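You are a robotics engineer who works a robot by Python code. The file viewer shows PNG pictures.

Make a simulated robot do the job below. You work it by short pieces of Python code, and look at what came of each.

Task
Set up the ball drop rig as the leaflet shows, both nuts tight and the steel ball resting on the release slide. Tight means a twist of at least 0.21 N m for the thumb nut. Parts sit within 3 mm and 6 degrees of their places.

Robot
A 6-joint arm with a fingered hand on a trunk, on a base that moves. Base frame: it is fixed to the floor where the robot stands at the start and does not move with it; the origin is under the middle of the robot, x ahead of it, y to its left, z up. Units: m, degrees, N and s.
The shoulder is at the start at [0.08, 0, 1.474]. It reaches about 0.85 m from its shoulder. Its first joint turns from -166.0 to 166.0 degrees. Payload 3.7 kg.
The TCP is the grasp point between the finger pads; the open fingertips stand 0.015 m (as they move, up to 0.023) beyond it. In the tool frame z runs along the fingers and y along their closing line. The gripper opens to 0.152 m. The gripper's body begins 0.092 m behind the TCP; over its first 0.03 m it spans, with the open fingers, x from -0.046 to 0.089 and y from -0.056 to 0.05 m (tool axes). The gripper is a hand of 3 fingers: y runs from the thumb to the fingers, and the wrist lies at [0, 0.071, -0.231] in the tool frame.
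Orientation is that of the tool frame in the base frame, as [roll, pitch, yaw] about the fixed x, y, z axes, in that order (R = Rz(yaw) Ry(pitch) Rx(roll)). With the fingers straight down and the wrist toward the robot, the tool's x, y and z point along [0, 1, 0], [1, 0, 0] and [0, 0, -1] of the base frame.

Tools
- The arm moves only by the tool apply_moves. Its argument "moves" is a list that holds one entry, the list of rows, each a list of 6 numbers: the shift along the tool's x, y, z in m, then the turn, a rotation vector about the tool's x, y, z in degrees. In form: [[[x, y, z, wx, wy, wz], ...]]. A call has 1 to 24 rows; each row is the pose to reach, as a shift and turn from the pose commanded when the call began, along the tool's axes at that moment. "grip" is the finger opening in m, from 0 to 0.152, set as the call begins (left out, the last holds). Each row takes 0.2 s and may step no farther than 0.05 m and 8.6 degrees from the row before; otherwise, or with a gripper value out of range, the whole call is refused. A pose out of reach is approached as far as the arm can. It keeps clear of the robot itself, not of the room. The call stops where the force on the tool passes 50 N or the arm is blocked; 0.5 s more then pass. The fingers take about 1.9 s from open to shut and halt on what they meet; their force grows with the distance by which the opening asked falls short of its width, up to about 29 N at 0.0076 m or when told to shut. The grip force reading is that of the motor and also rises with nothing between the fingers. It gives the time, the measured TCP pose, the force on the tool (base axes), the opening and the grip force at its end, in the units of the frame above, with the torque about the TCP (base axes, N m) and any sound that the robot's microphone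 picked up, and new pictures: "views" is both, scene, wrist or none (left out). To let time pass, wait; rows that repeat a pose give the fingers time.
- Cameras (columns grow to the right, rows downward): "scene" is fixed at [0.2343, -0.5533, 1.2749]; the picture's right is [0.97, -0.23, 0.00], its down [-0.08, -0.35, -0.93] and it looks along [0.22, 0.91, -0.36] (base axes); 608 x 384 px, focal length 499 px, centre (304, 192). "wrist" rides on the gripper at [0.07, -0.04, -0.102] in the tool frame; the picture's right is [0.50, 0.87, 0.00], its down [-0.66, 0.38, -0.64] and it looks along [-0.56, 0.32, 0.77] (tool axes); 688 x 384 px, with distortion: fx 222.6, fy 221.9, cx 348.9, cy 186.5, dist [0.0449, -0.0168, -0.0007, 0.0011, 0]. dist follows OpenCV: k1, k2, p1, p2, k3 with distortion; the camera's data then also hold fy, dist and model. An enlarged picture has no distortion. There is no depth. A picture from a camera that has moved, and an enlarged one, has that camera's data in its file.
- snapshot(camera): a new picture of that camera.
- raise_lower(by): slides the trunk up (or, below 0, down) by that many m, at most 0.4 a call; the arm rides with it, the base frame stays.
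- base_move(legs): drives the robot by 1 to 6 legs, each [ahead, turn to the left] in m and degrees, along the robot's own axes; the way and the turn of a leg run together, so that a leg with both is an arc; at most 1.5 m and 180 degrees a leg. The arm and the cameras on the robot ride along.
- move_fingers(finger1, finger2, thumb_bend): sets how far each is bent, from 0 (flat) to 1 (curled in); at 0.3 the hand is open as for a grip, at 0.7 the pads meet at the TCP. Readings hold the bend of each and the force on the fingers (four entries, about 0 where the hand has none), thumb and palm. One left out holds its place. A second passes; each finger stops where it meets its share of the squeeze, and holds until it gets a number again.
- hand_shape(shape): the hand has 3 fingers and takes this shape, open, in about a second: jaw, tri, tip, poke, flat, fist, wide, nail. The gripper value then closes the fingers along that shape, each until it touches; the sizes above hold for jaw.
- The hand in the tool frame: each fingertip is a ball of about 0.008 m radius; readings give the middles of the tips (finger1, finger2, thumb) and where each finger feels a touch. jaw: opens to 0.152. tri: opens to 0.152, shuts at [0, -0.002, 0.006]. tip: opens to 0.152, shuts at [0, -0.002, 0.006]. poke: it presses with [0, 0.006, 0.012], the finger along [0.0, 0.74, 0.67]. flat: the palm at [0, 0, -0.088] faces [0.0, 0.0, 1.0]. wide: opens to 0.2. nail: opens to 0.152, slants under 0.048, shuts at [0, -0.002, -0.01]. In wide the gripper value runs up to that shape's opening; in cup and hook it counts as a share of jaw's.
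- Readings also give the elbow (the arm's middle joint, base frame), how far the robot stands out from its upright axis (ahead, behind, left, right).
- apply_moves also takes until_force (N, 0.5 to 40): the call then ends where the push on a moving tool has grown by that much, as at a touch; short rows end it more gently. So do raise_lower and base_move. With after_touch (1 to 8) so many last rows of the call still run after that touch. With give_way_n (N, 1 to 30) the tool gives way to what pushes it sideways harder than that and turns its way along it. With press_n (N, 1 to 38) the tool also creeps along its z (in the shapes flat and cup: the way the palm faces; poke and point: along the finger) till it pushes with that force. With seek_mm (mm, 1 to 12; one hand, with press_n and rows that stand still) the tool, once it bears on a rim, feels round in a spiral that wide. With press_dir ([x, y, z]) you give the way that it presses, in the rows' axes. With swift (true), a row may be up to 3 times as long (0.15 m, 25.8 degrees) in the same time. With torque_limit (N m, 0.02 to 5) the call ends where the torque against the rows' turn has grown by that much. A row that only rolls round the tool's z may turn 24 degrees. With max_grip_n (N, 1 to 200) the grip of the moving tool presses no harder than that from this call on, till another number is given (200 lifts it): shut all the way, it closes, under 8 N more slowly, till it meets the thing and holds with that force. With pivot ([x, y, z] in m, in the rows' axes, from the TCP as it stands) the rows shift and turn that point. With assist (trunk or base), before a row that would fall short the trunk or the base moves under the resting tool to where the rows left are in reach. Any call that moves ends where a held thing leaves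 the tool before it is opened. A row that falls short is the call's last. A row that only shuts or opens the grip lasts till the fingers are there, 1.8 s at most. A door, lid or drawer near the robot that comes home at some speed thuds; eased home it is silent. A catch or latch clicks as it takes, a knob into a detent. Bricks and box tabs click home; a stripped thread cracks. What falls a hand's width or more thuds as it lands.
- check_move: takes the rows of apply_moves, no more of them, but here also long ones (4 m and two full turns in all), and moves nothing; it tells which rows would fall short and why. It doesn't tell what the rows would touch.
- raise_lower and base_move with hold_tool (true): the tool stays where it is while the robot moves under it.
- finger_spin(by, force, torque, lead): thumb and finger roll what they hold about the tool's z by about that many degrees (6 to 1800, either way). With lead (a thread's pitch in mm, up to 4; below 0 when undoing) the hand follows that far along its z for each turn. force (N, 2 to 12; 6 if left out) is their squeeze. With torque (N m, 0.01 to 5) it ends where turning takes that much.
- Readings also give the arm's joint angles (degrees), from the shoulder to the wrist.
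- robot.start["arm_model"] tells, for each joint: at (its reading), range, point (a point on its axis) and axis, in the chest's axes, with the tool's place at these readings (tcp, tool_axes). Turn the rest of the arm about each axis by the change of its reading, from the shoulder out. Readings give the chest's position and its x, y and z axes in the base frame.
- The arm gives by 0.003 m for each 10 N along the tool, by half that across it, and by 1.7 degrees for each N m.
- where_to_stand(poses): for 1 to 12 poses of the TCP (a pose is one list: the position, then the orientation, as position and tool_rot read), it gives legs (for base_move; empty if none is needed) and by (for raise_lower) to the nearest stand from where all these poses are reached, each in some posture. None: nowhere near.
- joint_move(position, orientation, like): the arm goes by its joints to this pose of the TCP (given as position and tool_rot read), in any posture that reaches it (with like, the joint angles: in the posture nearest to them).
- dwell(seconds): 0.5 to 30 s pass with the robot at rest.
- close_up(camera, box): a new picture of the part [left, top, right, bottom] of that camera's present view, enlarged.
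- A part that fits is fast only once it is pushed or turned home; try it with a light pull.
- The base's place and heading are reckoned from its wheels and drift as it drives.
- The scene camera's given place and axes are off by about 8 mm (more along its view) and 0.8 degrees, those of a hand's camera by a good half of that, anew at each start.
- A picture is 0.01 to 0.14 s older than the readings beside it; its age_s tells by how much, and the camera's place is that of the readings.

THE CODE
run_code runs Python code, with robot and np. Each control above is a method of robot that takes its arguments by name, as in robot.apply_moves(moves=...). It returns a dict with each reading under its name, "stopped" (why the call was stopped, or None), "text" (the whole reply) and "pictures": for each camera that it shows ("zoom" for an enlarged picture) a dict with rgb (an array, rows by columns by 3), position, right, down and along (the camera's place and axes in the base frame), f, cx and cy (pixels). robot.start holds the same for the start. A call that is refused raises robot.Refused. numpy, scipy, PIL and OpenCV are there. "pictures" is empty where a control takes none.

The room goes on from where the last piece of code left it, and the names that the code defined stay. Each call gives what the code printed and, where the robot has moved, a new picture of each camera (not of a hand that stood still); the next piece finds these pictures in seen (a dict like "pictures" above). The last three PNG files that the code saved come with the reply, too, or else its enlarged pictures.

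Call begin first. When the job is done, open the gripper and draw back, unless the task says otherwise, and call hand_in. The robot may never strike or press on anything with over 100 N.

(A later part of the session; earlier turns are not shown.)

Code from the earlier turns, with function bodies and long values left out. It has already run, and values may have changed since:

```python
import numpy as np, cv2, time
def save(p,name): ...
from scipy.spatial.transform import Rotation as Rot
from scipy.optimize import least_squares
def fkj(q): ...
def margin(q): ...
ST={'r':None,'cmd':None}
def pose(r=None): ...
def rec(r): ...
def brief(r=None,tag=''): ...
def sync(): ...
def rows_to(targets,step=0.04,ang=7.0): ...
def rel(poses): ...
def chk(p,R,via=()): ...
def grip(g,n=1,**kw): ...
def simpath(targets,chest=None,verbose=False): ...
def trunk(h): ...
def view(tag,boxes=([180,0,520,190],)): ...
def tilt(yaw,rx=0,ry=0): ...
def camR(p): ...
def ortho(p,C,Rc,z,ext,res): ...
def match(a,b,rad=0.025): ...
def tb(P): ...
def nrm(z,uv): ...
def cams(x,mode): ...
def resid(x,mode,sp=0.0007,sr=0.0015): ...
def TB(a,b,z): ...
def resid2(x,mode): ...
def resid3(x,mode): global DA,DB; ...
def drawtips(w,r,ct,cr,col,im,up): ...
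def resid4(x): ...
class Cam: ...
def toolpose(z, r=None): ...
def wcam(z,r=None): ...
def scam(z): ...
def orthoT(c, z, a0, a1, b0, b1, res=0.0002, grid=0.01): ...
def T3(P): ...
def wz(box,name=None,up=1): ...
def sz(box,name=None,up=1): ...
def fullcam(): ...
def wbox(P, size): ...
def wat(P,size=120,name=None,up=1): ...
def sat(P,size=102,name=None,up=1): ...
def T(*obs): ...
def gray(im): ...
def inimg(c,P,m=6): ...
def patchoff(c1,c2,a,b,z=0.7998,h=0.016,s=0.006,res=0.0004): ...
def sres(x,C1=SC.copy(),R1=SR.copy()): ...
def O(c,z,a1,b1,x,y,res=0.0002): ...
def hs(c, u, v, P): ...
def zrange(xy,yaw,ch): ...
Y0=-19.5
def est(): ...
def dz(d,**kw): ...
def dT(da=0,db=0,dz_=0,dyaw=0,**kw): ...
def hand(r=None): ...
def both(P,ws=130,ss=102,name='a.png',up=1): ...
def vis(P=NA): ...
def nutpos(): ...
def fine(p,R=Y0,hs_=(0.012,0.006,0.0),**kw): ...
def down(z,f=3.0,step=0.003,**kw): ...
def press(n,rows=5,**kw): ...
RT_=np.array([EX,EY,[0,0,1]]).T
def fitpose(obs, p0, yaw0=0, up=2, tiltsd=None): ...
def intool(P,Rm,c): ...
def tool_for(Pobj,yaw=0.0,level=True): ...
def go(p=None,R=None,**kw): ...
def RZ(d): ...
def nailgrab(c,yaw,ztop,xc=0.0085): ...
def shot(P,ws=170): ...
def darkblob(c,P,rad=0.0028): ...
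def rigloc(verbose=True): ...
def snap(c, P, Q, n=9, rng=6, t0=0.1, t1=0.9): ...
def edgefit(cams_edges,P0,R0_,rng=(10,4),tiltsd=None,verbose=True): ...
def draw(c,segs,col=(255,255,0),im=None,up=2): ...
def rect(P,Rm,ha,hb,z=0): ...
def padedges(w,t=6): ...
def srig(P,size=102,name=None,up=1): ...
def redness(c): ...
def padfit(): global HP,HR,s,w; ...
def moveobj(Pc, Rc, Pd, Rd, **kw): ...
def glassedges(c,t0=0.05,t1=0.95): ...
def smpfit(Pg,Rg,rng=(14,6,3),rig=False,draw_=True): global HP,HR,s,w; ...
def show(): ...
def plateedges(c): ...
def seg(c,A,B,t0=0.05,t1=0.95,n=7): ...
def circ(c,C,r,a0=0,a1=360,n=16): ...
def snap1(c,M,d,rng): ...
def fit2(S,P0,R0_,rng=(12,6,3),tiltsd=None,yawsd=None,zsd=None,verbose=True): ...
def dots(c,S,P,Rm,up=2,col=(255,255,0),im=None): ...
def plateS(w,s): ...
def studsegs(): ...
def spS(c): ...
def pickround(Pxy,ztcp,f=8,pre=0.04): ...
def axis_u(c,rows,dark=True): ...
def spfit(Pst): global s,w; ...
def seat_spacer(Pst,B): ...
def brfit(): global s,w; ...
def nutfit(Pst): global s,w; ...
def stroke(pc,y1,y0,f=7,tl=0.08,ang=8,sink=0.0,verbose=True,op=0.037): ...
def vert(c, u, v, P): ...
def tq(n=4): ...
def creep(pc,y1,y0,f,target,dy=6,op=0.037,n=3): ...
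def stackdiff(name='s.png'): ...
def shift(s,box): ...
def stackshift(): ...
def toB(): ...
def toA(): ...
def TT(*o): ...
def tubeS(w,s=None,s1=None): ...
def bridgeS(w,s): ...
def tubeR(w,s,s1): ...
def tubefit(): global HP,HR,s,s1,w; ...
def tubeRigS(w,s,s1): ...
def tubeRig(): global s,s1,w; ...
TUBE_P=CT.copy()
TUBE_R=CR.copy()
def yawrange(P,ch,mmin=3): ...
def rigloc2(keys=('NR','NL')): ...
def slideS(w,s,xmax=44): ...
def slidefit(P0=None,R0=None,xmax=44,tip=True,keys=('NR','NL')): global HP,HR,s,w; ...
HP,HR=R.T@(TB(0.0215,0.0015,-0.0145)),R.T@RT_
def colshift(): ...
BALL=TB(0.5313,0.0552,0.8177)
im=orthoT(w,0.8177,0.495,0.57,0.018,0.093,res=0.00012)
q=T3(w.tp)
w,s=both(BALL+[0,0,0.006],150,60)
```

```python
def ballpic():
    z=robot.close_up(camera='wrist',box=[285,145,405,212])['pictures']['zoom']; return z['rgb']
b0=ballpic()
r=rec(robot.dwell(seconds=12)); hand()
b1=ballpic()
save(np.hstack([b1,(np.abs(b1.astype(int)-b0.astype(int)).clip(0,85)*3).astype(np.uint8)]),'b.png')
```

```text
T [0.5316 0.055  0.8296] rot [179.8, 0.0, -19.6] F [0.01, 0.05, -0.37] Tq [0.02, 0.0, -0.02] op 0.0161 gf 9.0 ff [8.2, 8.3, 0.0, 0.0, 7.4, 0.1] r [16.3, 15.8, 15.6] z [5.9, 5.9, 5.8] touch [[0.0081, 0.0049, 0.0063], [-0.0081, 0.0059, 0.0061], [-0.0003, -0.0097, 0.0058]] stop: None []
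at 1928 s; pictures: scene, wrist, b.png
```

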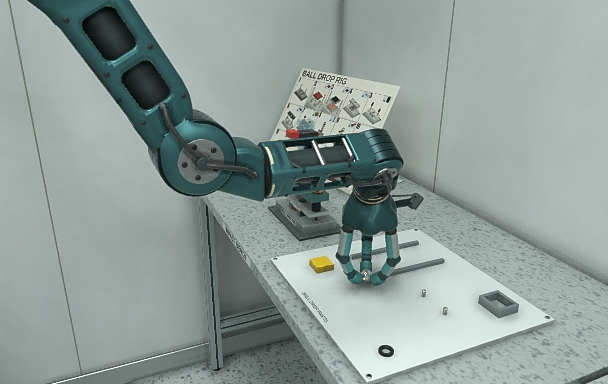

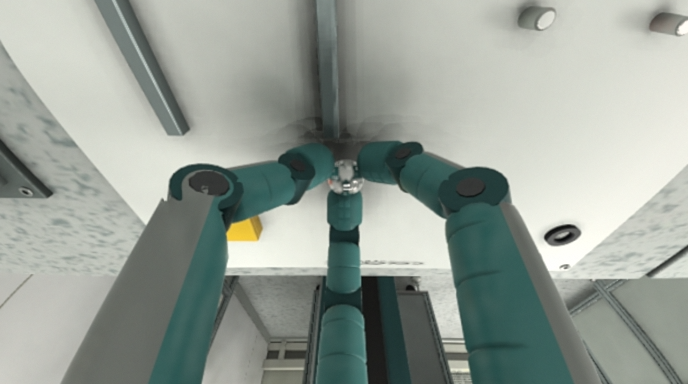

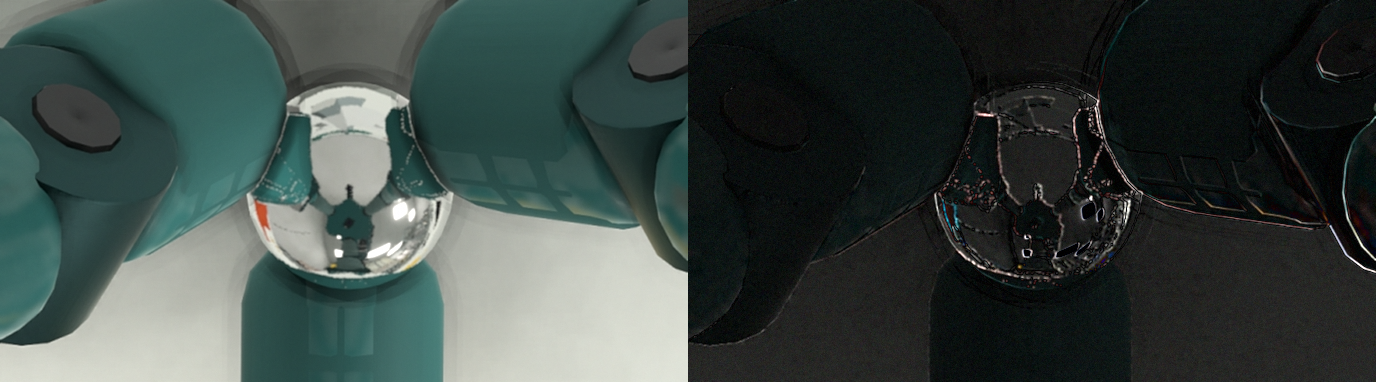

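```python
go(TB(0.53,0.07,0.90),Y0,step=0.012)
go(TB(0.545,0.19,1.06),Y0,step=0.016); hand()
go(TB(0.551,0.30,1.072),Y0,step=0.014)
go(np.r_[TUBE_P[:2],1.072],Y0,step=0.010)
go(np.r_[TUBE_P[:2],1.052],Y0,step=0.004,hold=2); hand()
TOP=TUBE_P+[0,0,0.0236]
fix=rigloc(); w=fix(wat(TOP,170,'w.png',2)); s=srig(TOP+[0,0,0.005],60,'s.png',2)
print(T3(w.tp-TOP)*1000)
```

```text
T [0.5437 0.1895 1.0597] rot [179.7, 0.0, -19.6] F [0.3, 0.3, -0.3] Tq [0.03, 0.01, -0.04] op 0.0163 gf 8.7 ff [8.5, 8.0, 0.1, 0.0, 8.0, 0.1] r [16.3, 15.8, 15.6] z [5.9, 5.9, 5.8] touch [[0.0086, 0.0049, 0.0048], [-0.0076, 0.0047, 0.0051], [-0.0005, -0.0105, 0.0065]] stop: None []
  T [0.5516 0.3547 1.0525] rot [-179.7, 0.1, -19.5] F [0.06, -0.09, -0.33] Tq [-0.01, 0.01, -0.02] op 0.0166 gf 8.9 ff [8.3, 7.8, 0.0, 0.0, 8.5, 0.0] r [16.3, 15.8, 15.6] z [5.9, 5.9, 5.8] touch [[0.0099, 0.0056, 0.0052], [-0.0083, 0.0046, 0.0064], [0.0004, -0.0089, 0.0059]] stop: None []
  rigloc mm [ 0.36 -0.3   1.17] yaw 0.02
[ 0.9037 -1.0181 24.0225]
at 1939 s; pictures: scene, wrist, w.png, s.png
```

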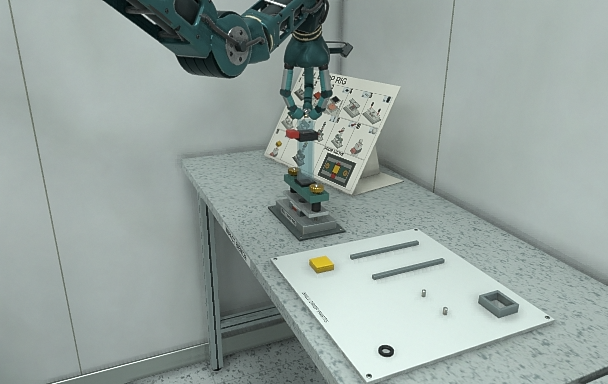

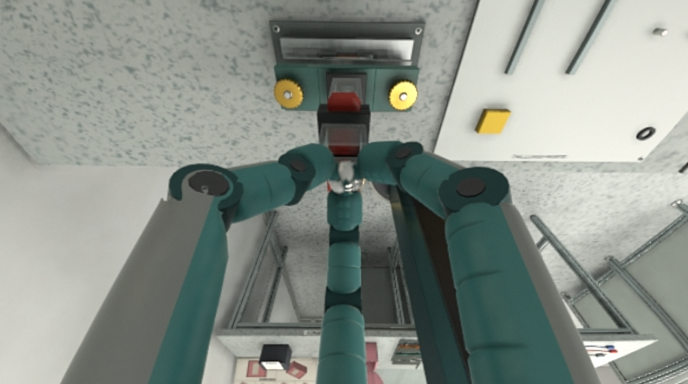

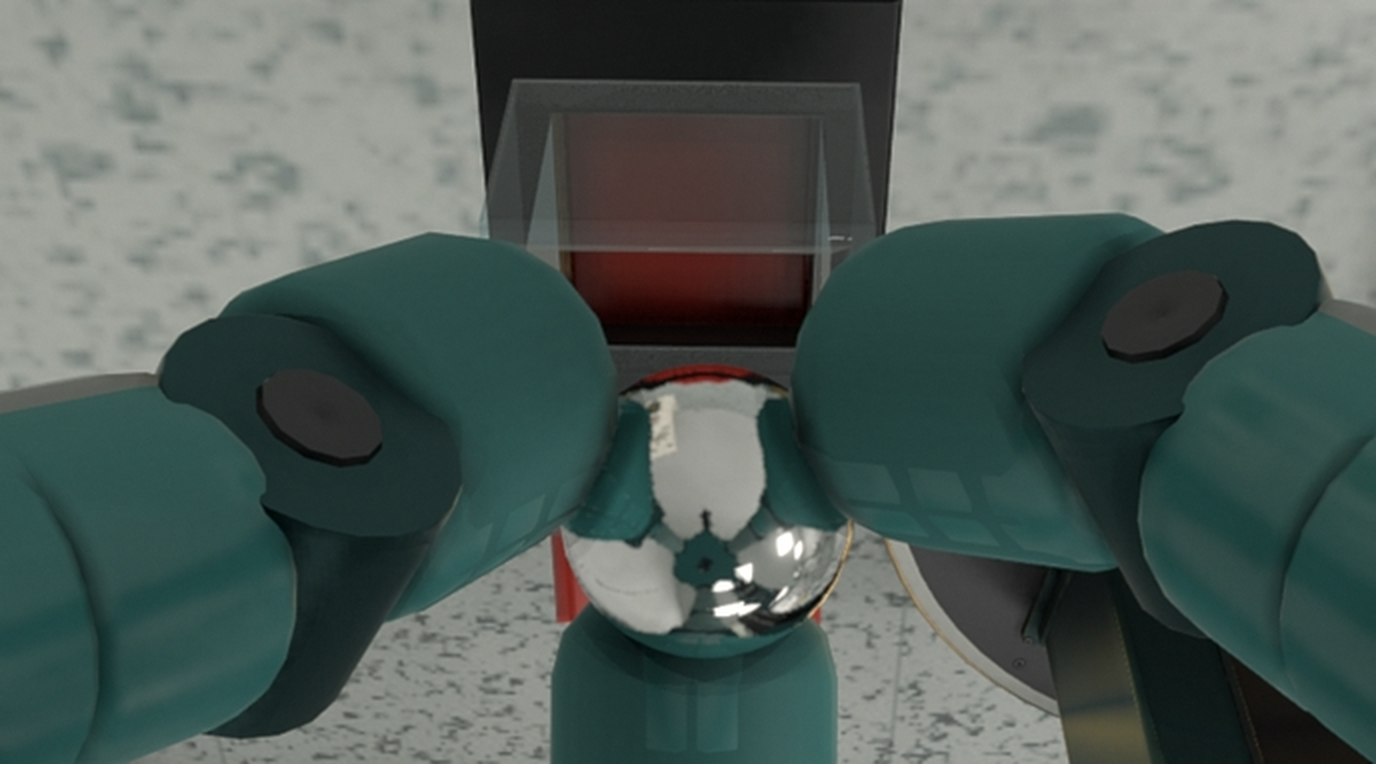

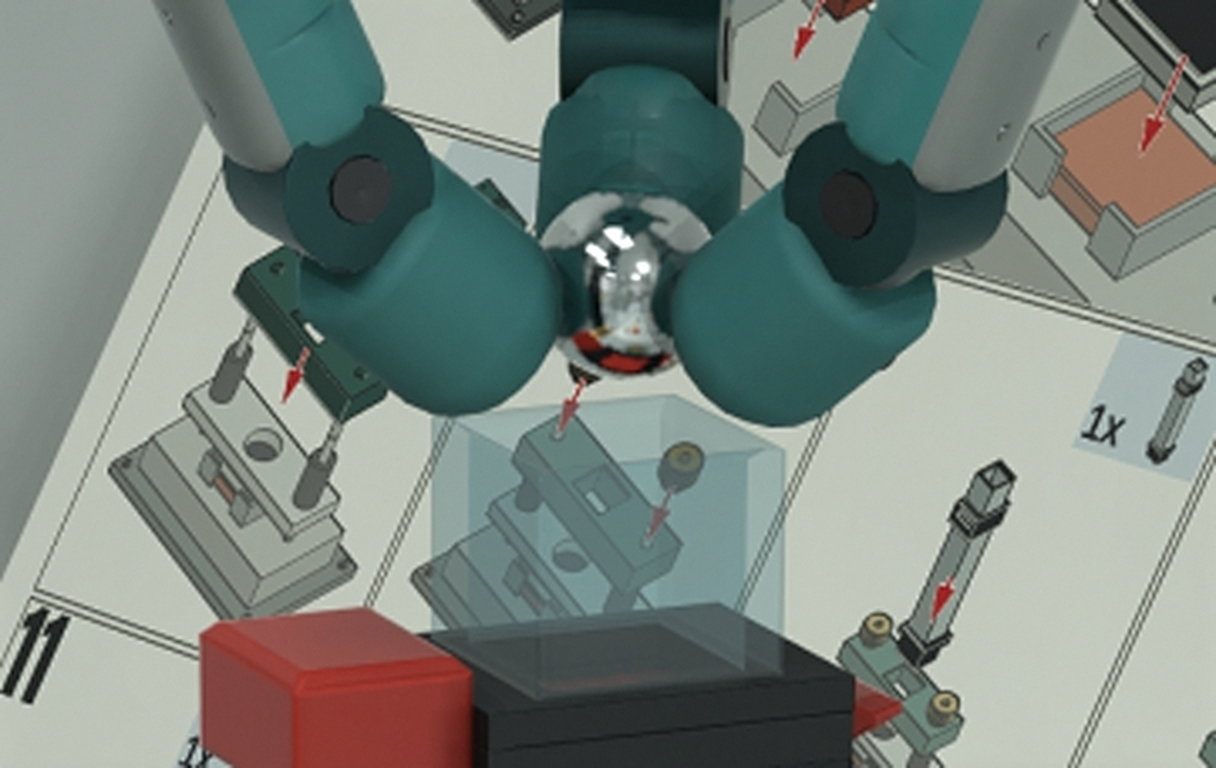

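```python
dT(-0.0016,0.0014,-0.002,hold=1)
r=dz(-0.0042,step=0.001,until_force=2,hold=1); hand(); print(colshift())
fix=rigloc(); w=fix(wat(TOP,170,'w.png',2)); s=srig(TOP+[0,0,0.005],60,'s.png',2)
print(T3(w.tp-TOP)*1000)
```

```text
T [0.5503 0.357  1.0467] rot [-179.7, 0.1, -19.5] F [-0.5, -0.3, 0.3] Tq [0.01, -0.01, 0.02] op 0.0164 gf 8.8 ff [8.7, 7.9, 0.0, 0.1, 8.6, 0.0] r [16.0, 15.8, 15.6] z [5.2, 5.9, 5.8] touch [[0.0093, 0.0049, 0.0045], [-0.008, 0.0049, 0.0055], [-0.0008, -0.0105, 0.0056]] stop: None []
[-0.01 -0.08]
  rigloc mm [ 0.59 -0.72  0.96] yaw 0.03
[-0.7863  0.6972 17.8562]
at 1941 s; pictures: scene, wrist, w.png, s.png
```

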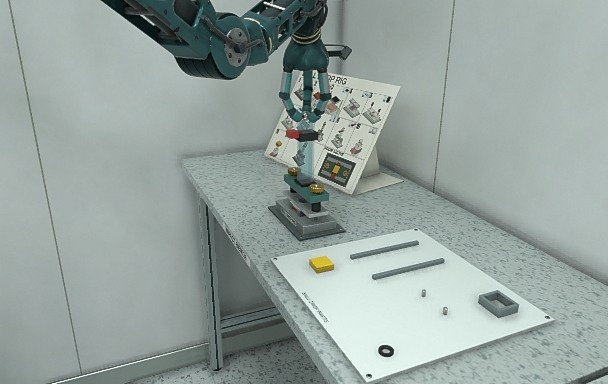

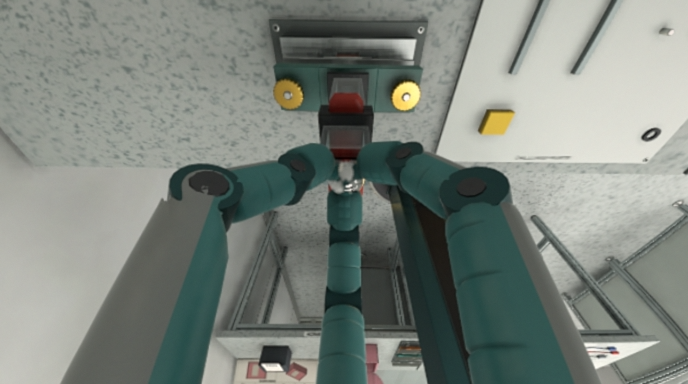

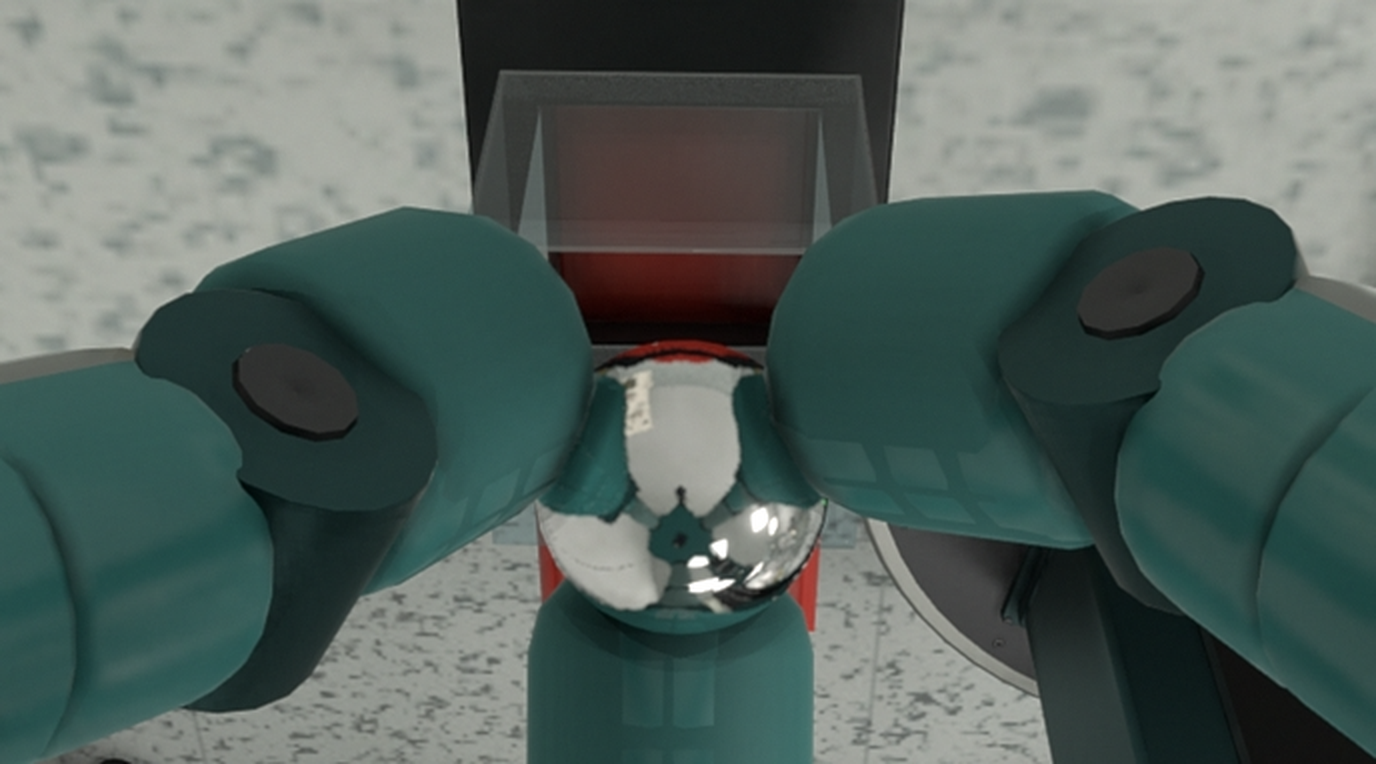

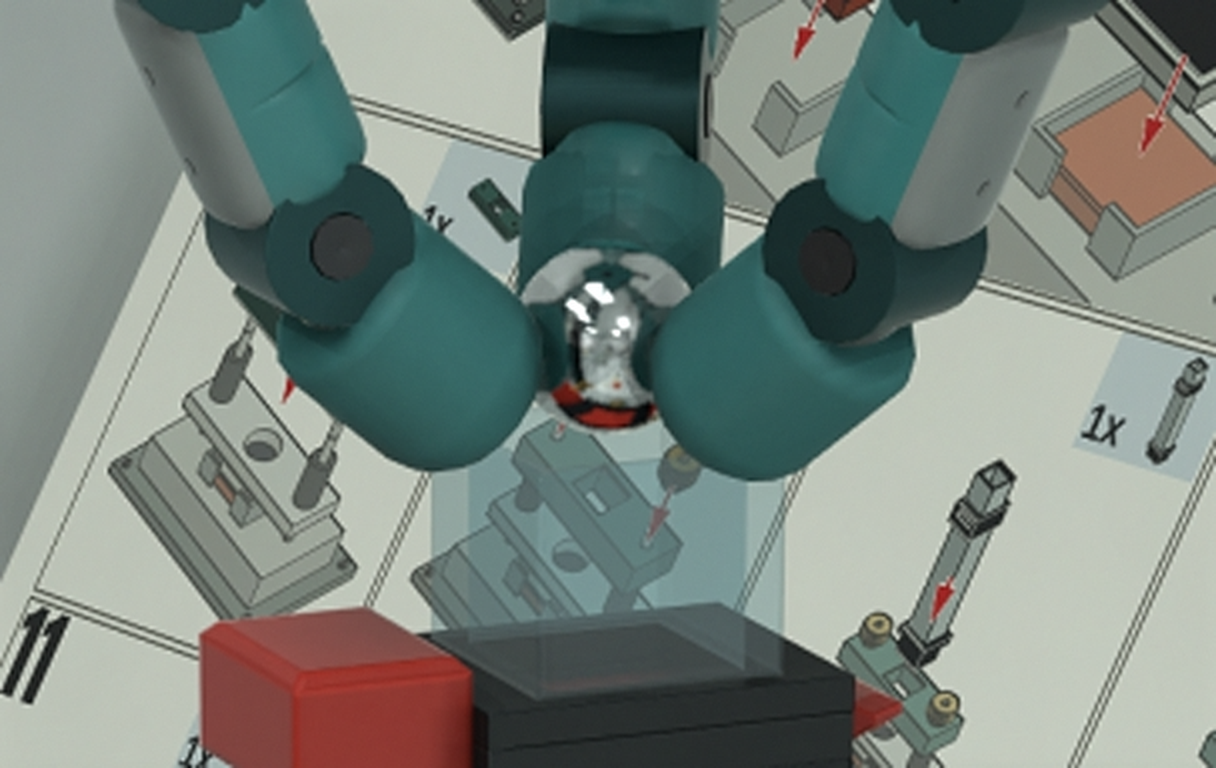

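```python
r=grip(0.0215,4); hand(); print(r['text'][-300:])
r=rec(robot.dwell(seconds=1)); hand(); print(colshift())
s=srig(TOP+[0,0,-0.005],60,'s.png',2)
```

```text
T [0.5502 0.3569 1.0469] rot [-179.7, 0.1, -19.5] F [-0.02, 0.05, 0.35] Tq [0.01, -0.01, 0.0] op 0.0212 gf 0.1 ff [0.1, 0.1, 0.1, 0.1, 0.3, 0.1] r [18.7, 17.3, 17.4] z [5.0, 5.4, 5.9] touch None stop: None []
oints allow a turn about the tool's z of: [10.0, -50.0]
trunk travel left (down, up): [-0.767, 0.073]
robot x, y, heading: [-0.0018, 0.0031, -0.0]
stands out: [0.584, 0.268, 0.514, 0.304]
chest position: [0.0001, -0.0002, 1.4069]
chest axes: [[1.0, 0.0, 0.0], [0.0, 1.0, -0.0002], [0.0, 0.0002, 1.0]]
  T [0.5502 0.3569 1.0469] rot [-179.7, 0.1, -19.5] F [-0.14, 0.13, 0.06] Tq [0.0, 0.01, -0.01] op 0.0205 gf 0.1 ff [0.0, 0.1, 0.0, 0.0, 0.4, 0.1] r [17.7, 17.3, 17.4] z [4.8, 5.4, 5.9] touch None stop: None []
[-0.02 -0.13]
at 1944 s; pictures: scene, wrist, s.png
```

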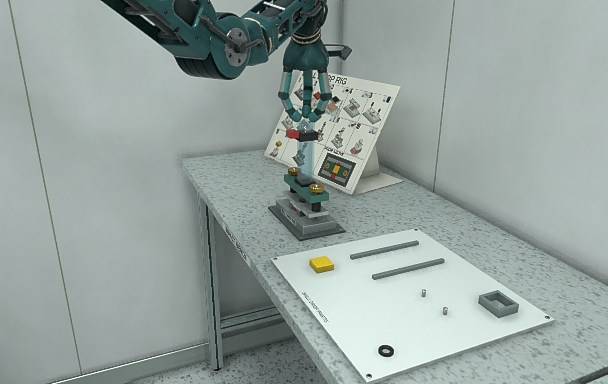

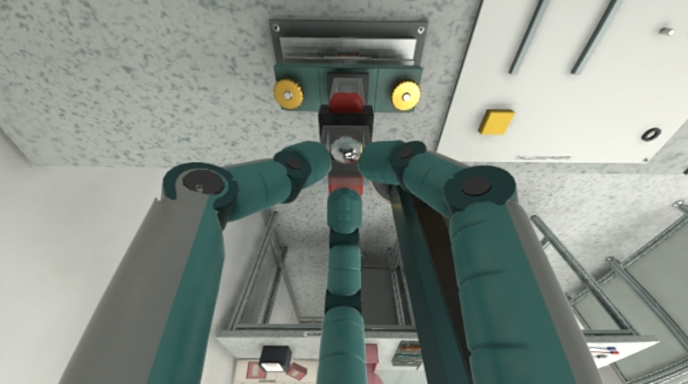

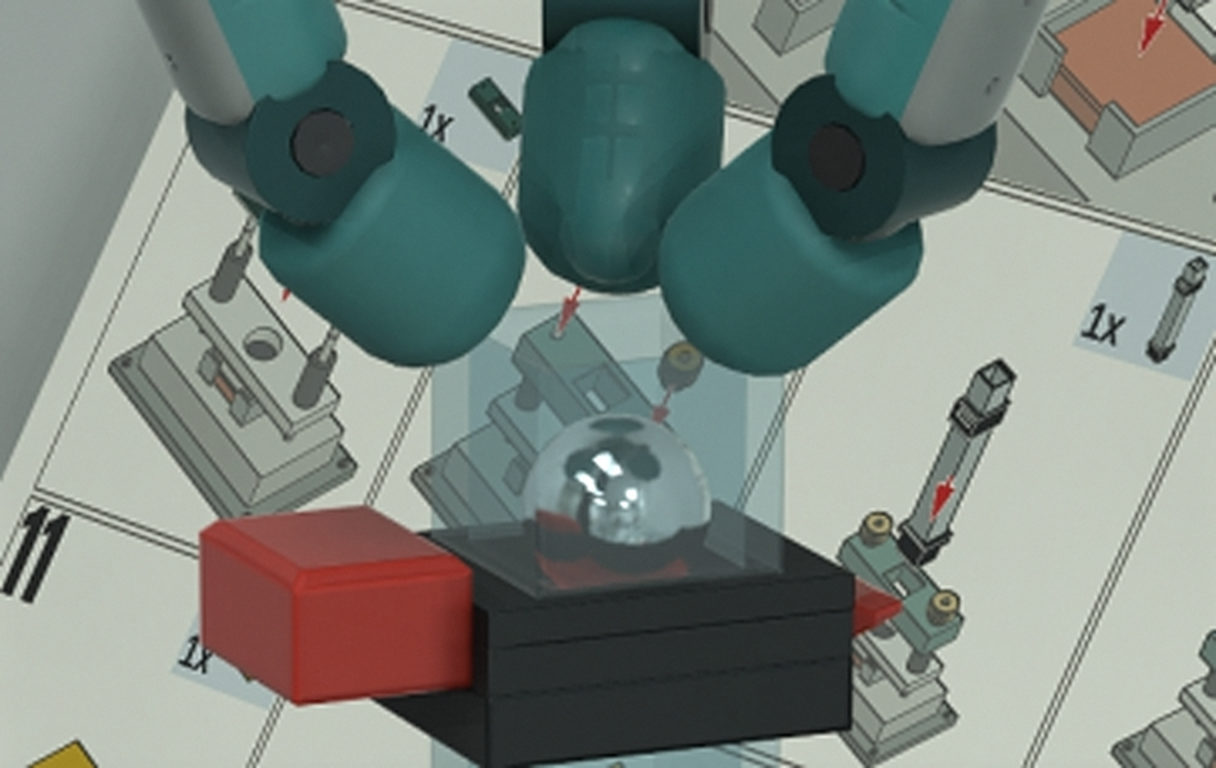

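```python
dz(0.03,step=0.006)
go(TB(0.53,0.24,1.07),Y0,step=0.025)
grip(0.056,1)
go(TB(0.49,0.14,0.92),Y0,step=0.025)
go(TB(0.481,0.136,0.86),Y0,step=0.012)
fine(TB(0.481,0.136,0.843),Y0); hand()
w=wat(TB(0.487,0.136,0.82),200)
im=orthoT(w,0.8187,0.44,0.53,0.09,0.18,res=0.00013)
for t in ST['r']['fingertips']:
    q=T3(w.tp+w.tR@np.array(t)); cv2.circle(im,(int((0.18-q[1])/0.00013),int((0.53-q[0])/0.00013)),int(0.008/0.00013),(255,0,0),1)
q=T3(w.tp); cv2.circle(im,(int((0.18-q[1])/0.00013),int((0.53-q[0])/0.00013)),3,(255,0,0),1); print(q)
save(im,'o.png')
```

```text
fine off [ 0.4 -0.6 -0. ] [ 0.19  0.07 -0.04]
  T [0.4817 0.1359 0.8439] rot [-179.8, 0.1, -19.5] F [0.0, 0.0, 1.0] Tq [-0.01, 0.0, 0.0] op 0.0554 gf 0.1 ff [0.1, 0.1, 0.0, 0.0, 0.1, 0.0] r [37.2, 36.4, 36.3] z [6.0, 6.2, 6.3] touch None stop: None []
[0.4826 0.1359 0.8426]
at 1953 s; pictures: scene, wrist, o.png
```

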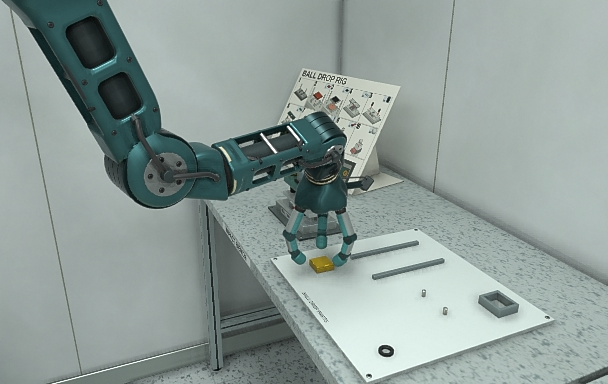

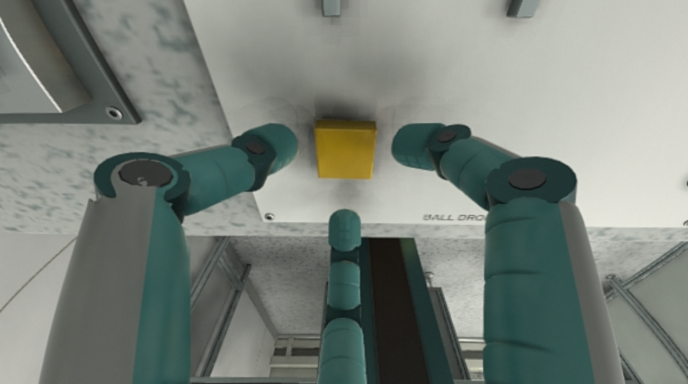

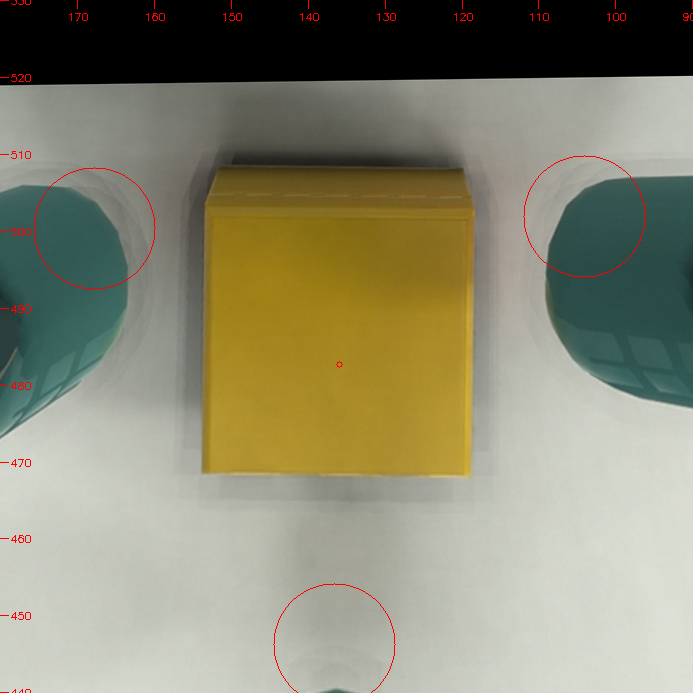

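```python
r=down(0.8242,f=1.8,step=0.003); hand()
r=grip(0.0,3,max_grip_n=4); r=rec(robot.dwell(seconds=1.5)); hand()
r=grip(0.0,3,max_grip_n=7); r=rec(robot.dwell(seconds=1)); hand()
dz(0.008,step=0.003); dz(0.03,step=0.01,hold=1); hand()
w,s=both(ST['cmd'][0]+TB(0.004,0,-0.008),220,70)
```

```text
T [0.4803 0.1357 0.8246] rot [179.7, 0.0, -19.4] F [0.1, 0.2, -0.3] Tq [-0.01, -0.01, -0.01] op 0.0554 gf 0.1 ff [0.0, 0.1, 0.0, 0.1, 0.1, 0.1] r [37.2, 36.4, 36.3] z [6.0, 6.2, 6.3] touch None stop: None []
  T [0.48   0.1357 0.8244] rot [179.7, 0.0, -19.4] F [-0.03, -0.16, -0.06] Tq [0.0, -0.01, 0.0] op 0.0279 gf 3.5 ff [2.6, 1.5, 0.0, 0.0, 2.7, 0.0] r [30.5, 6.9, 25.6] z [6.4, 4.9, 5.6] touch [[0.0224, 0.0092, 0.006], [0.0005, 0.0001, 0.0057], [0.0031, -0.0208, 0.0058]] stop: None []
  T [0.4799 0.1356 0.8245] rot [179.7, 0.0, -19.4] F [-0.14, 0.25, 0.48] Tq [0.0, -0.01, 0.0] op 0.0284 gf 6.8 ff [6.2, 3.5, 0.0, 0.0, 6.3, 0.0] r [28.2, 5.9, 24.8] z [6.0, 4.6, 5.2] touch [[0.0215, 0.0097, 0.0054], [0.0014, 0.0, 0.0051], [0.0032, -0.0202, 0.0062]] stop: None []
  T [0.4818 0.1357 0.8606] rot [179.7, 0.0, -19.4] F [0.1, 0.0, -0.4] Tq [-0.03, -0.01, -0.01] op 0.028 gf 7.1 ff [6.8, 3.1, 0.1, 0.1, 6.6, 0.0] r [28.2, 5.9, 24.8] z [6.0, 4.6, 5.2] touch [[0.0219, 0.0089, 0.0061], [0.0011, -0.0001, 0.005], [0.0033, -0.0199, 0.0059]] stop: None []
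at 1963 s; pictures: scene, wrist, a.png
```

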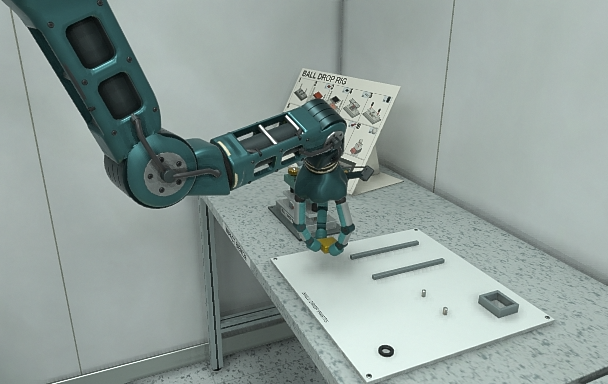

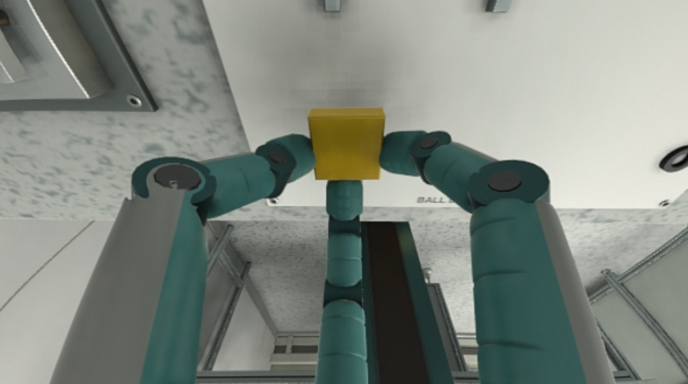

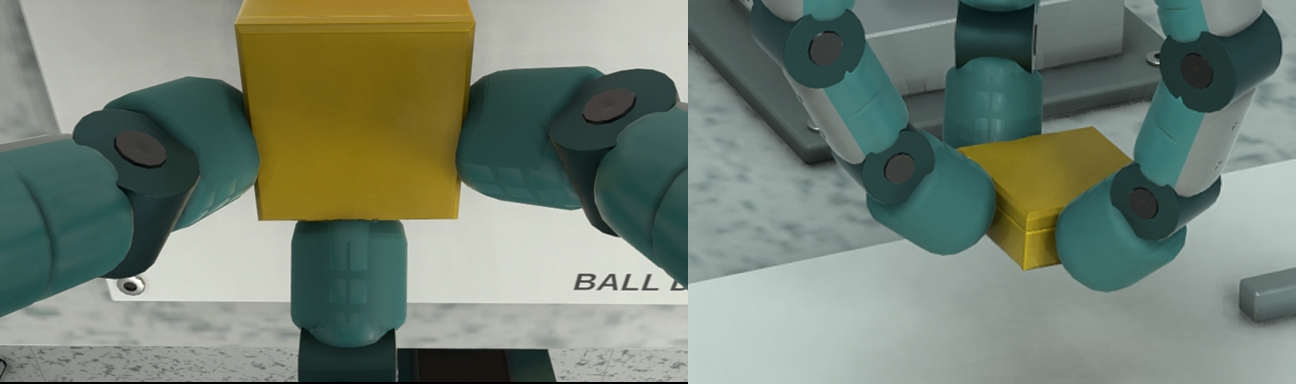

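```python
go(TB(0.50,0.17,0.97),Y0,step=0.015)
go(TB(0.525,0.25,1.066),Y0,step=0.015)
go(TB(0.5335,0.3555,1.066),Y0,step=0.012)
go(TB(0.5335,0.3555,1.056),Y0,step=0.004,hold=2); hand()
def capS(w,s):
    h=17.15; S=[]
    S+=seg(w,(h,-h,-12),(h,h,-12),0.1,0.9,7)+seg(w,(-h,-h,-1),(-h,h,-1),0.03,0.18,3)+seg(w,(-h,-h,-1),(-h,h,-1),0.82,0.97,3)
    for j in(-1,1): S+=seg(w,(h,h*j,-1),(-h,h*j,-1),0.03,0.25,4)+seg(w,(h,h*j,-1),(h,h*j,-12),0.2,0.8,3)
    S+=seg(s,(-h,-h,-12),(h,-h,-12),0.03,0.15,3)+seg(s,(-h,-h,-12),(-h,h,-12),0.05,0.45,4)+seg(s,(-h+1,h-1,0),(h-1,h-1,0),0.1,0.9,6)+seg(s,(h-1,h-1,0),(h-1,-h+1,0),0.05,0.3,3)
    return S
def capfit():
    global w,s,HP,HR
    fix=rigloc(); p,R=est(); c0=p+R@HP
    w=fix(wat(c0+[0,0,-0.015],230)); s=srig(TOP+[0,0,0.005],60)
    S=capS(w,s); P,Rm=fit2(S,w.tp+w.tR@HP,w.tR@HR,rng=(24,12,6,3)); HP,HR=intool(P,Rm,w)
    B=P+Rm@[0,0,-0.012]
    print('  cap bottom - tube top',(TUBE_R.T@(B-TOP)*1000).round(2),'rel rot',np.degrees(Rot.from_matrix(TUBE_R.T@Rm).as_rotvec()).round(2),'HP',HP.round(4))
    q=[TOP+TUBE_R@np.array([x,y,0])/1000 for x,y in((-14,-14),(14,-14),(14,14),(-14,14))]
    sg=[(q[i],q[(i+1)%4]) for i in range(4)]+[(x,x-[0,0,0.0236]) for x in q]
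    save(draw(w,sg,(0,255,255),dots(w,S,P,Rm,up=2),2),'w.png'); save(draw(s,sg,(0,255,255),dots(s,S,P,Rm,up=2),2),'s.png')
    return P,Rm
p,R=est(); HP,HR=R.T@(TB(0.018,-0.001,-0.0045)),R.T@RT_
P,Rm=capfit()
```

```text
T [0.5326 0.3548 1.0547] rot [-180.0, -0.4, -19.6] F [0.33, -0.04, 0.08] Tq [-0.01, 0.0, 0.06] op 0.0283 gf 6.9 ff [6.8, 3.0, 0.0, 0.1, 6.7, 0.0] r [29.8, 5.9, 24.8] z [5.2, 4.6, 5.2] touch [[0.021, 0.0087, 0.0065], [0.0018, -0.0005, 0.0047], [0.0026, -0.0196, 0.0061]] stop: None []
  rigloc mm [1.16 0.42 0.41] yaw 0.05
  fit [0.5517 0.3544 1.0508] rot [ 0.39 -0.93  0.65] n 35 res med/max 0.14 0.8
  cap bottom - tube top [-0.02 -1.02  9.76] rel rot [ 0.37 -0.95  0.2 ] HP [ 0.0164 -0.0078  0.0049]
at 1971 s; pictures: scene, wrist, w.png, s.png
```

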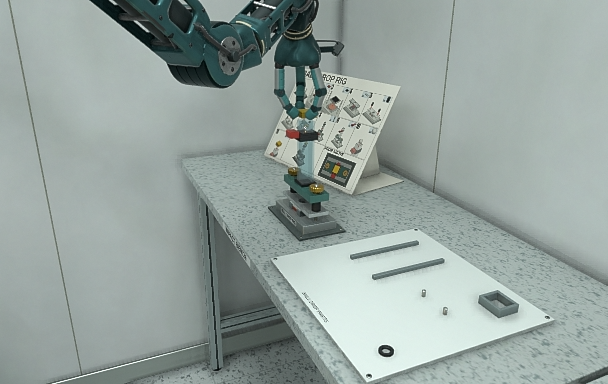

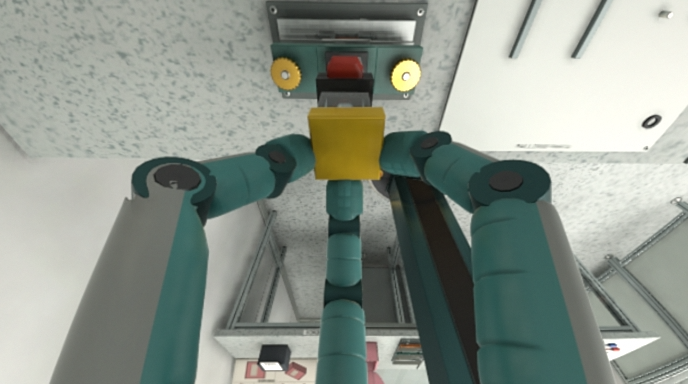

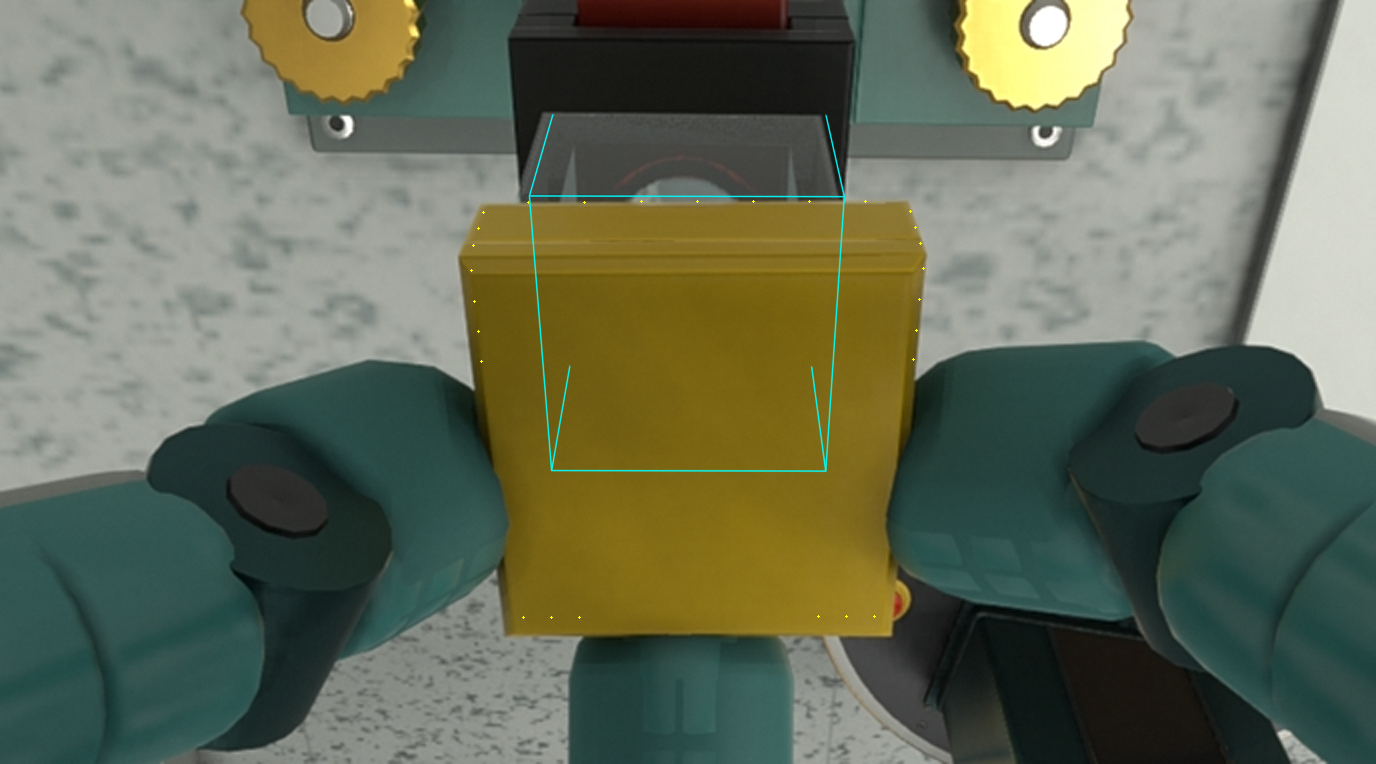

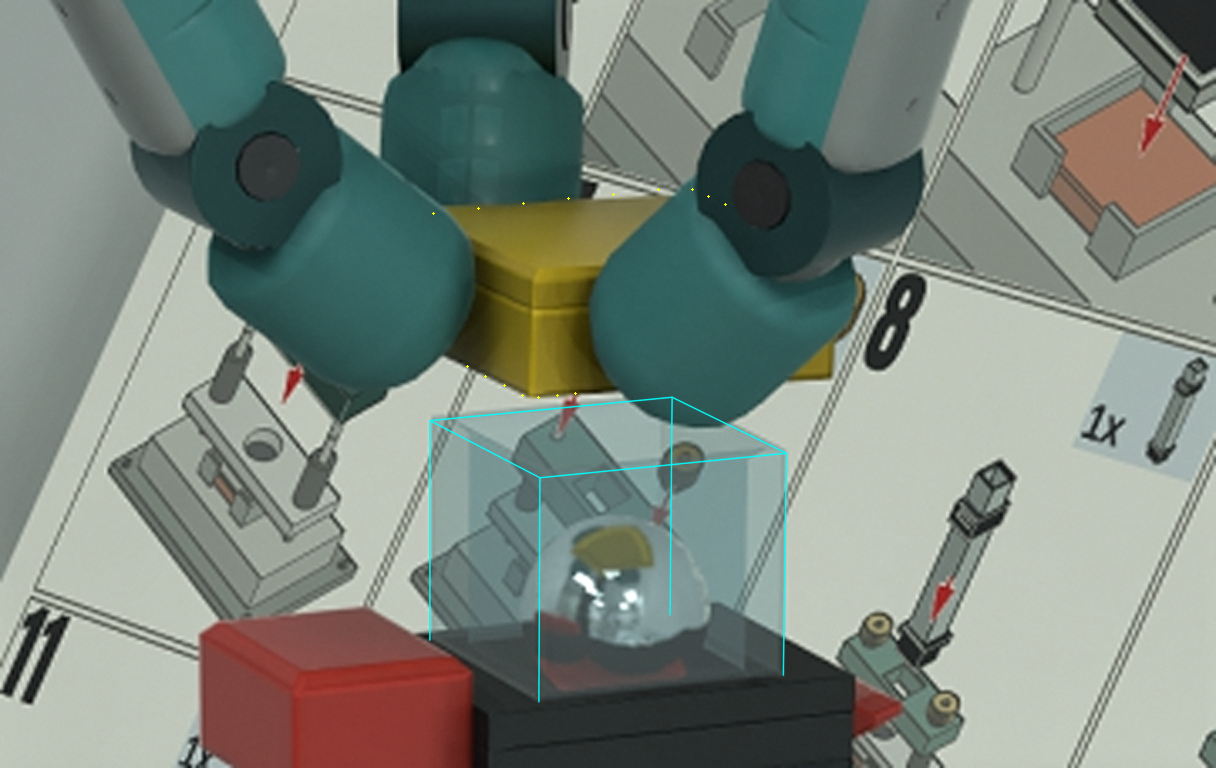

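```python
obs=[(w,(1,1,'b'),(483,206)),(w,(1,-1,'b'),(907,202)),(w,(1,1,'t'),(459,256)),(w,(1,-1,'t'),(927,254)),(w,(-1,1,'t'),(505,635)),(w,(-1,-1,'t'),(891,635)),(s,(-1,-1,'b'),(531,396)),(s,(1,-1,'b'),(833,376)),(s,(-1,-1,'t'),(532,281))]
def f(x):
    R2=Rot.from_rotvec(x[3:6]).as_matrix()@TUBE_R; e=[]
    for c,(i,j,k),uv in obs:
        X=np.array([i*x[6],j*x[6],0 if k=='b' else x[7]])/1000
        e+=list((c.proj(TOP+x[:3]+R2@X)*2-uv)*np.linalg.norm(TOP-c.C)/c.z['f']*500)
    return np.array(e)
o=least_squares(f,np.r_[0,0,0.01,0,0,0,17.2,11],x_scale=[1e-3]*6+[1,1]); x=o.x
print((TUBE_R.T@x[:3]*1000).round(2),np.degrees(TUBE_R.T@x[3:6]).round(2),x[6:],o.fun.round(2))
for X,uv in [((21,17,0),(510,40)),((21,-17,0),(855,43)),((14,14,0),(543,113)),((14,-14,0),(826,117))]:
    print(w.proj(TUBE_P+TUBE_R@np.array(X)/1000)*2,uv)
```

```text
[-0.74 -1.03  9.35] [-0.24  1.41  0.95] [17.5128 12.2036] [-0.04 -0.21  0.03 -0.36  0.15  0.19 -0.11 -0.18  0.4  -0.11  0.16 -0.45 -0.68  0.02 -0.08 -0.25 -0.46 -0.43]
[517.8243  40.9234] (510, 40)
[860.3353  41.809 ] (855, 43)
[552.9931 114.3787] (543, 113)
[825.9604 115.0585] (826, 117)
at 1971 s; pictures: none, as the robot has not moved
```

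```python
Bc=TOP+TUBE_R@np.array([-1.0,-1.7,9.35])/1000; Rc=TUBE_R@Rot.from_rotvec(np.radians([-0.1,0.8,1.2])).as_matrix()
moveobj(Bc,Rc,TOP+[0,0,0.003],TUBE_R,step=0.002,hold=2); hand()
def capS(w,s):
    h=17.5;t=12.2; S=[]
    S+=seg(w,(h,-h,0),(h,h,0),0.1,0.9,7)+seg(w,(-h,-h,t),(-h,h,t),0.02,0.13,3)+seg(w,(-h,-h,t),(-h,h,t),0.87,0.98,3)
    for j in(-1,1): S+=seg(w,(h,h*j,t),(-h,h*j,t),0.03,0.2,4)+seg(w,(h,h*j,t),(h,h*j,0),0.15,0.6,3)+seg(w,(h,h*j,t),(-h,h*j,t),0.85,0.97,2)
    S+=seg(s,(-h,-h,0),(h,-h,0),0.03,0.2,3)+seg(s,(-h,-h,0),(h,-h,0),0.9,0.97,2)+seg(s,(-h,-h,0),(-h,h,0),0.05,0.45,4)+seg(s,(h,-h,0),(h,-h,t),0.05,0.2,2)+seg(s,(-h+1,h-1,t+1),(h-1,h-1,t+1),0.2,0.8,5)
    return S
def capfit(B0,R0):
    global w,s
    fix=rigloc(); w=fix(wat(TOP+[0,0,-0.008],230)); s=srig(TOP+[0,0,0.002],60)
    Sc=seg(w,(21,-17,0),(21,17,0),0.05,0.95,8)
    for j in(-1,1): Sc+=seg(w,(21,17*j,0),(-21,17*j,0),0.02,0.2,4)+seg(w,(21,17*j,0),(21,17*j,-16.8),0.2,0.8,3)
    Pc_,Rc_=fit2(Sc,TUBE_P,TUBE_R,rng=(12,6,3),tiltsd=0.01,zsd=0.00003)
    D=TUBE_R@Rc_.T; w=Cam(w.z,TUBE_P+D@(w.C-Pc_),D@w.R)
    S=capS(w,s); P,Rm=fit2(S,B0,R0,rng=(16,10,6,3))
    print('  cap bottom - tube top',(TUBE_R.T@(P-TOP)*1000).round(2),'rel rot',np.degrees(Rot.from_matrix(TUBE_R.T@Rm).as_rotvec()).round(2))
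    q=[TOP+TUBE_R@np.array([x,y,0])/1000 for x,y in((-14,-14),(14,-14),(14,14),(-14,14))]
    sg=[(q[i],q[(i+1)%4]) for i in range(4)]+[(x,x-[0,0,0.0236]) for x in q]
    save(draw(w,sg,(0,255,255),dots(w,S,P,Rm,up=2),2),'w.png'); save(draw(s,sg,(0,255,255),dots(s,S,P,Rm,up=2),2),'s.png')
    return P,Rm
P,Rm=capfit(TOP+[0,0,0.003],TUBE_R)
```

```text
T [0.534  0.3579 1.0496] rot [-179.2, -0.8, -20.5] F [0.03, -0.03, -0.28] Tq [-0.01, 0.01, -0.03] op 0.0283 gf 7.6 ff [6.8, 3.1, 0.1, 0.0, 6.7, 0.1] r [29.8, 5.9, 24.8] z [5.2, 4.6, 5.2] touch [[0.0215, 0.0087, 0.0066], [0.0011, -0.0011, 0.0055], [0.003, -0.0202, 0.0067]] stop: None []
  rigloc mm [1.45 0.04 0.27] yaw 0.01
  fit [0.5522 0.3559 1.0055] rot [0.02 0.02 0.02] n 22 res med/max 0.15 0.45
  fit [0.5521 0.3552 1.0333] rot [-0.77  2.2   0.86] n 47 res med/max 0.19 0.44
  cap bottom - tube top [ 0.2  -0.25  4.29] rel rot [-0.77  2.19  0.41]
at 1973 s; pictures: scene, wrist, w.png, s.png
```

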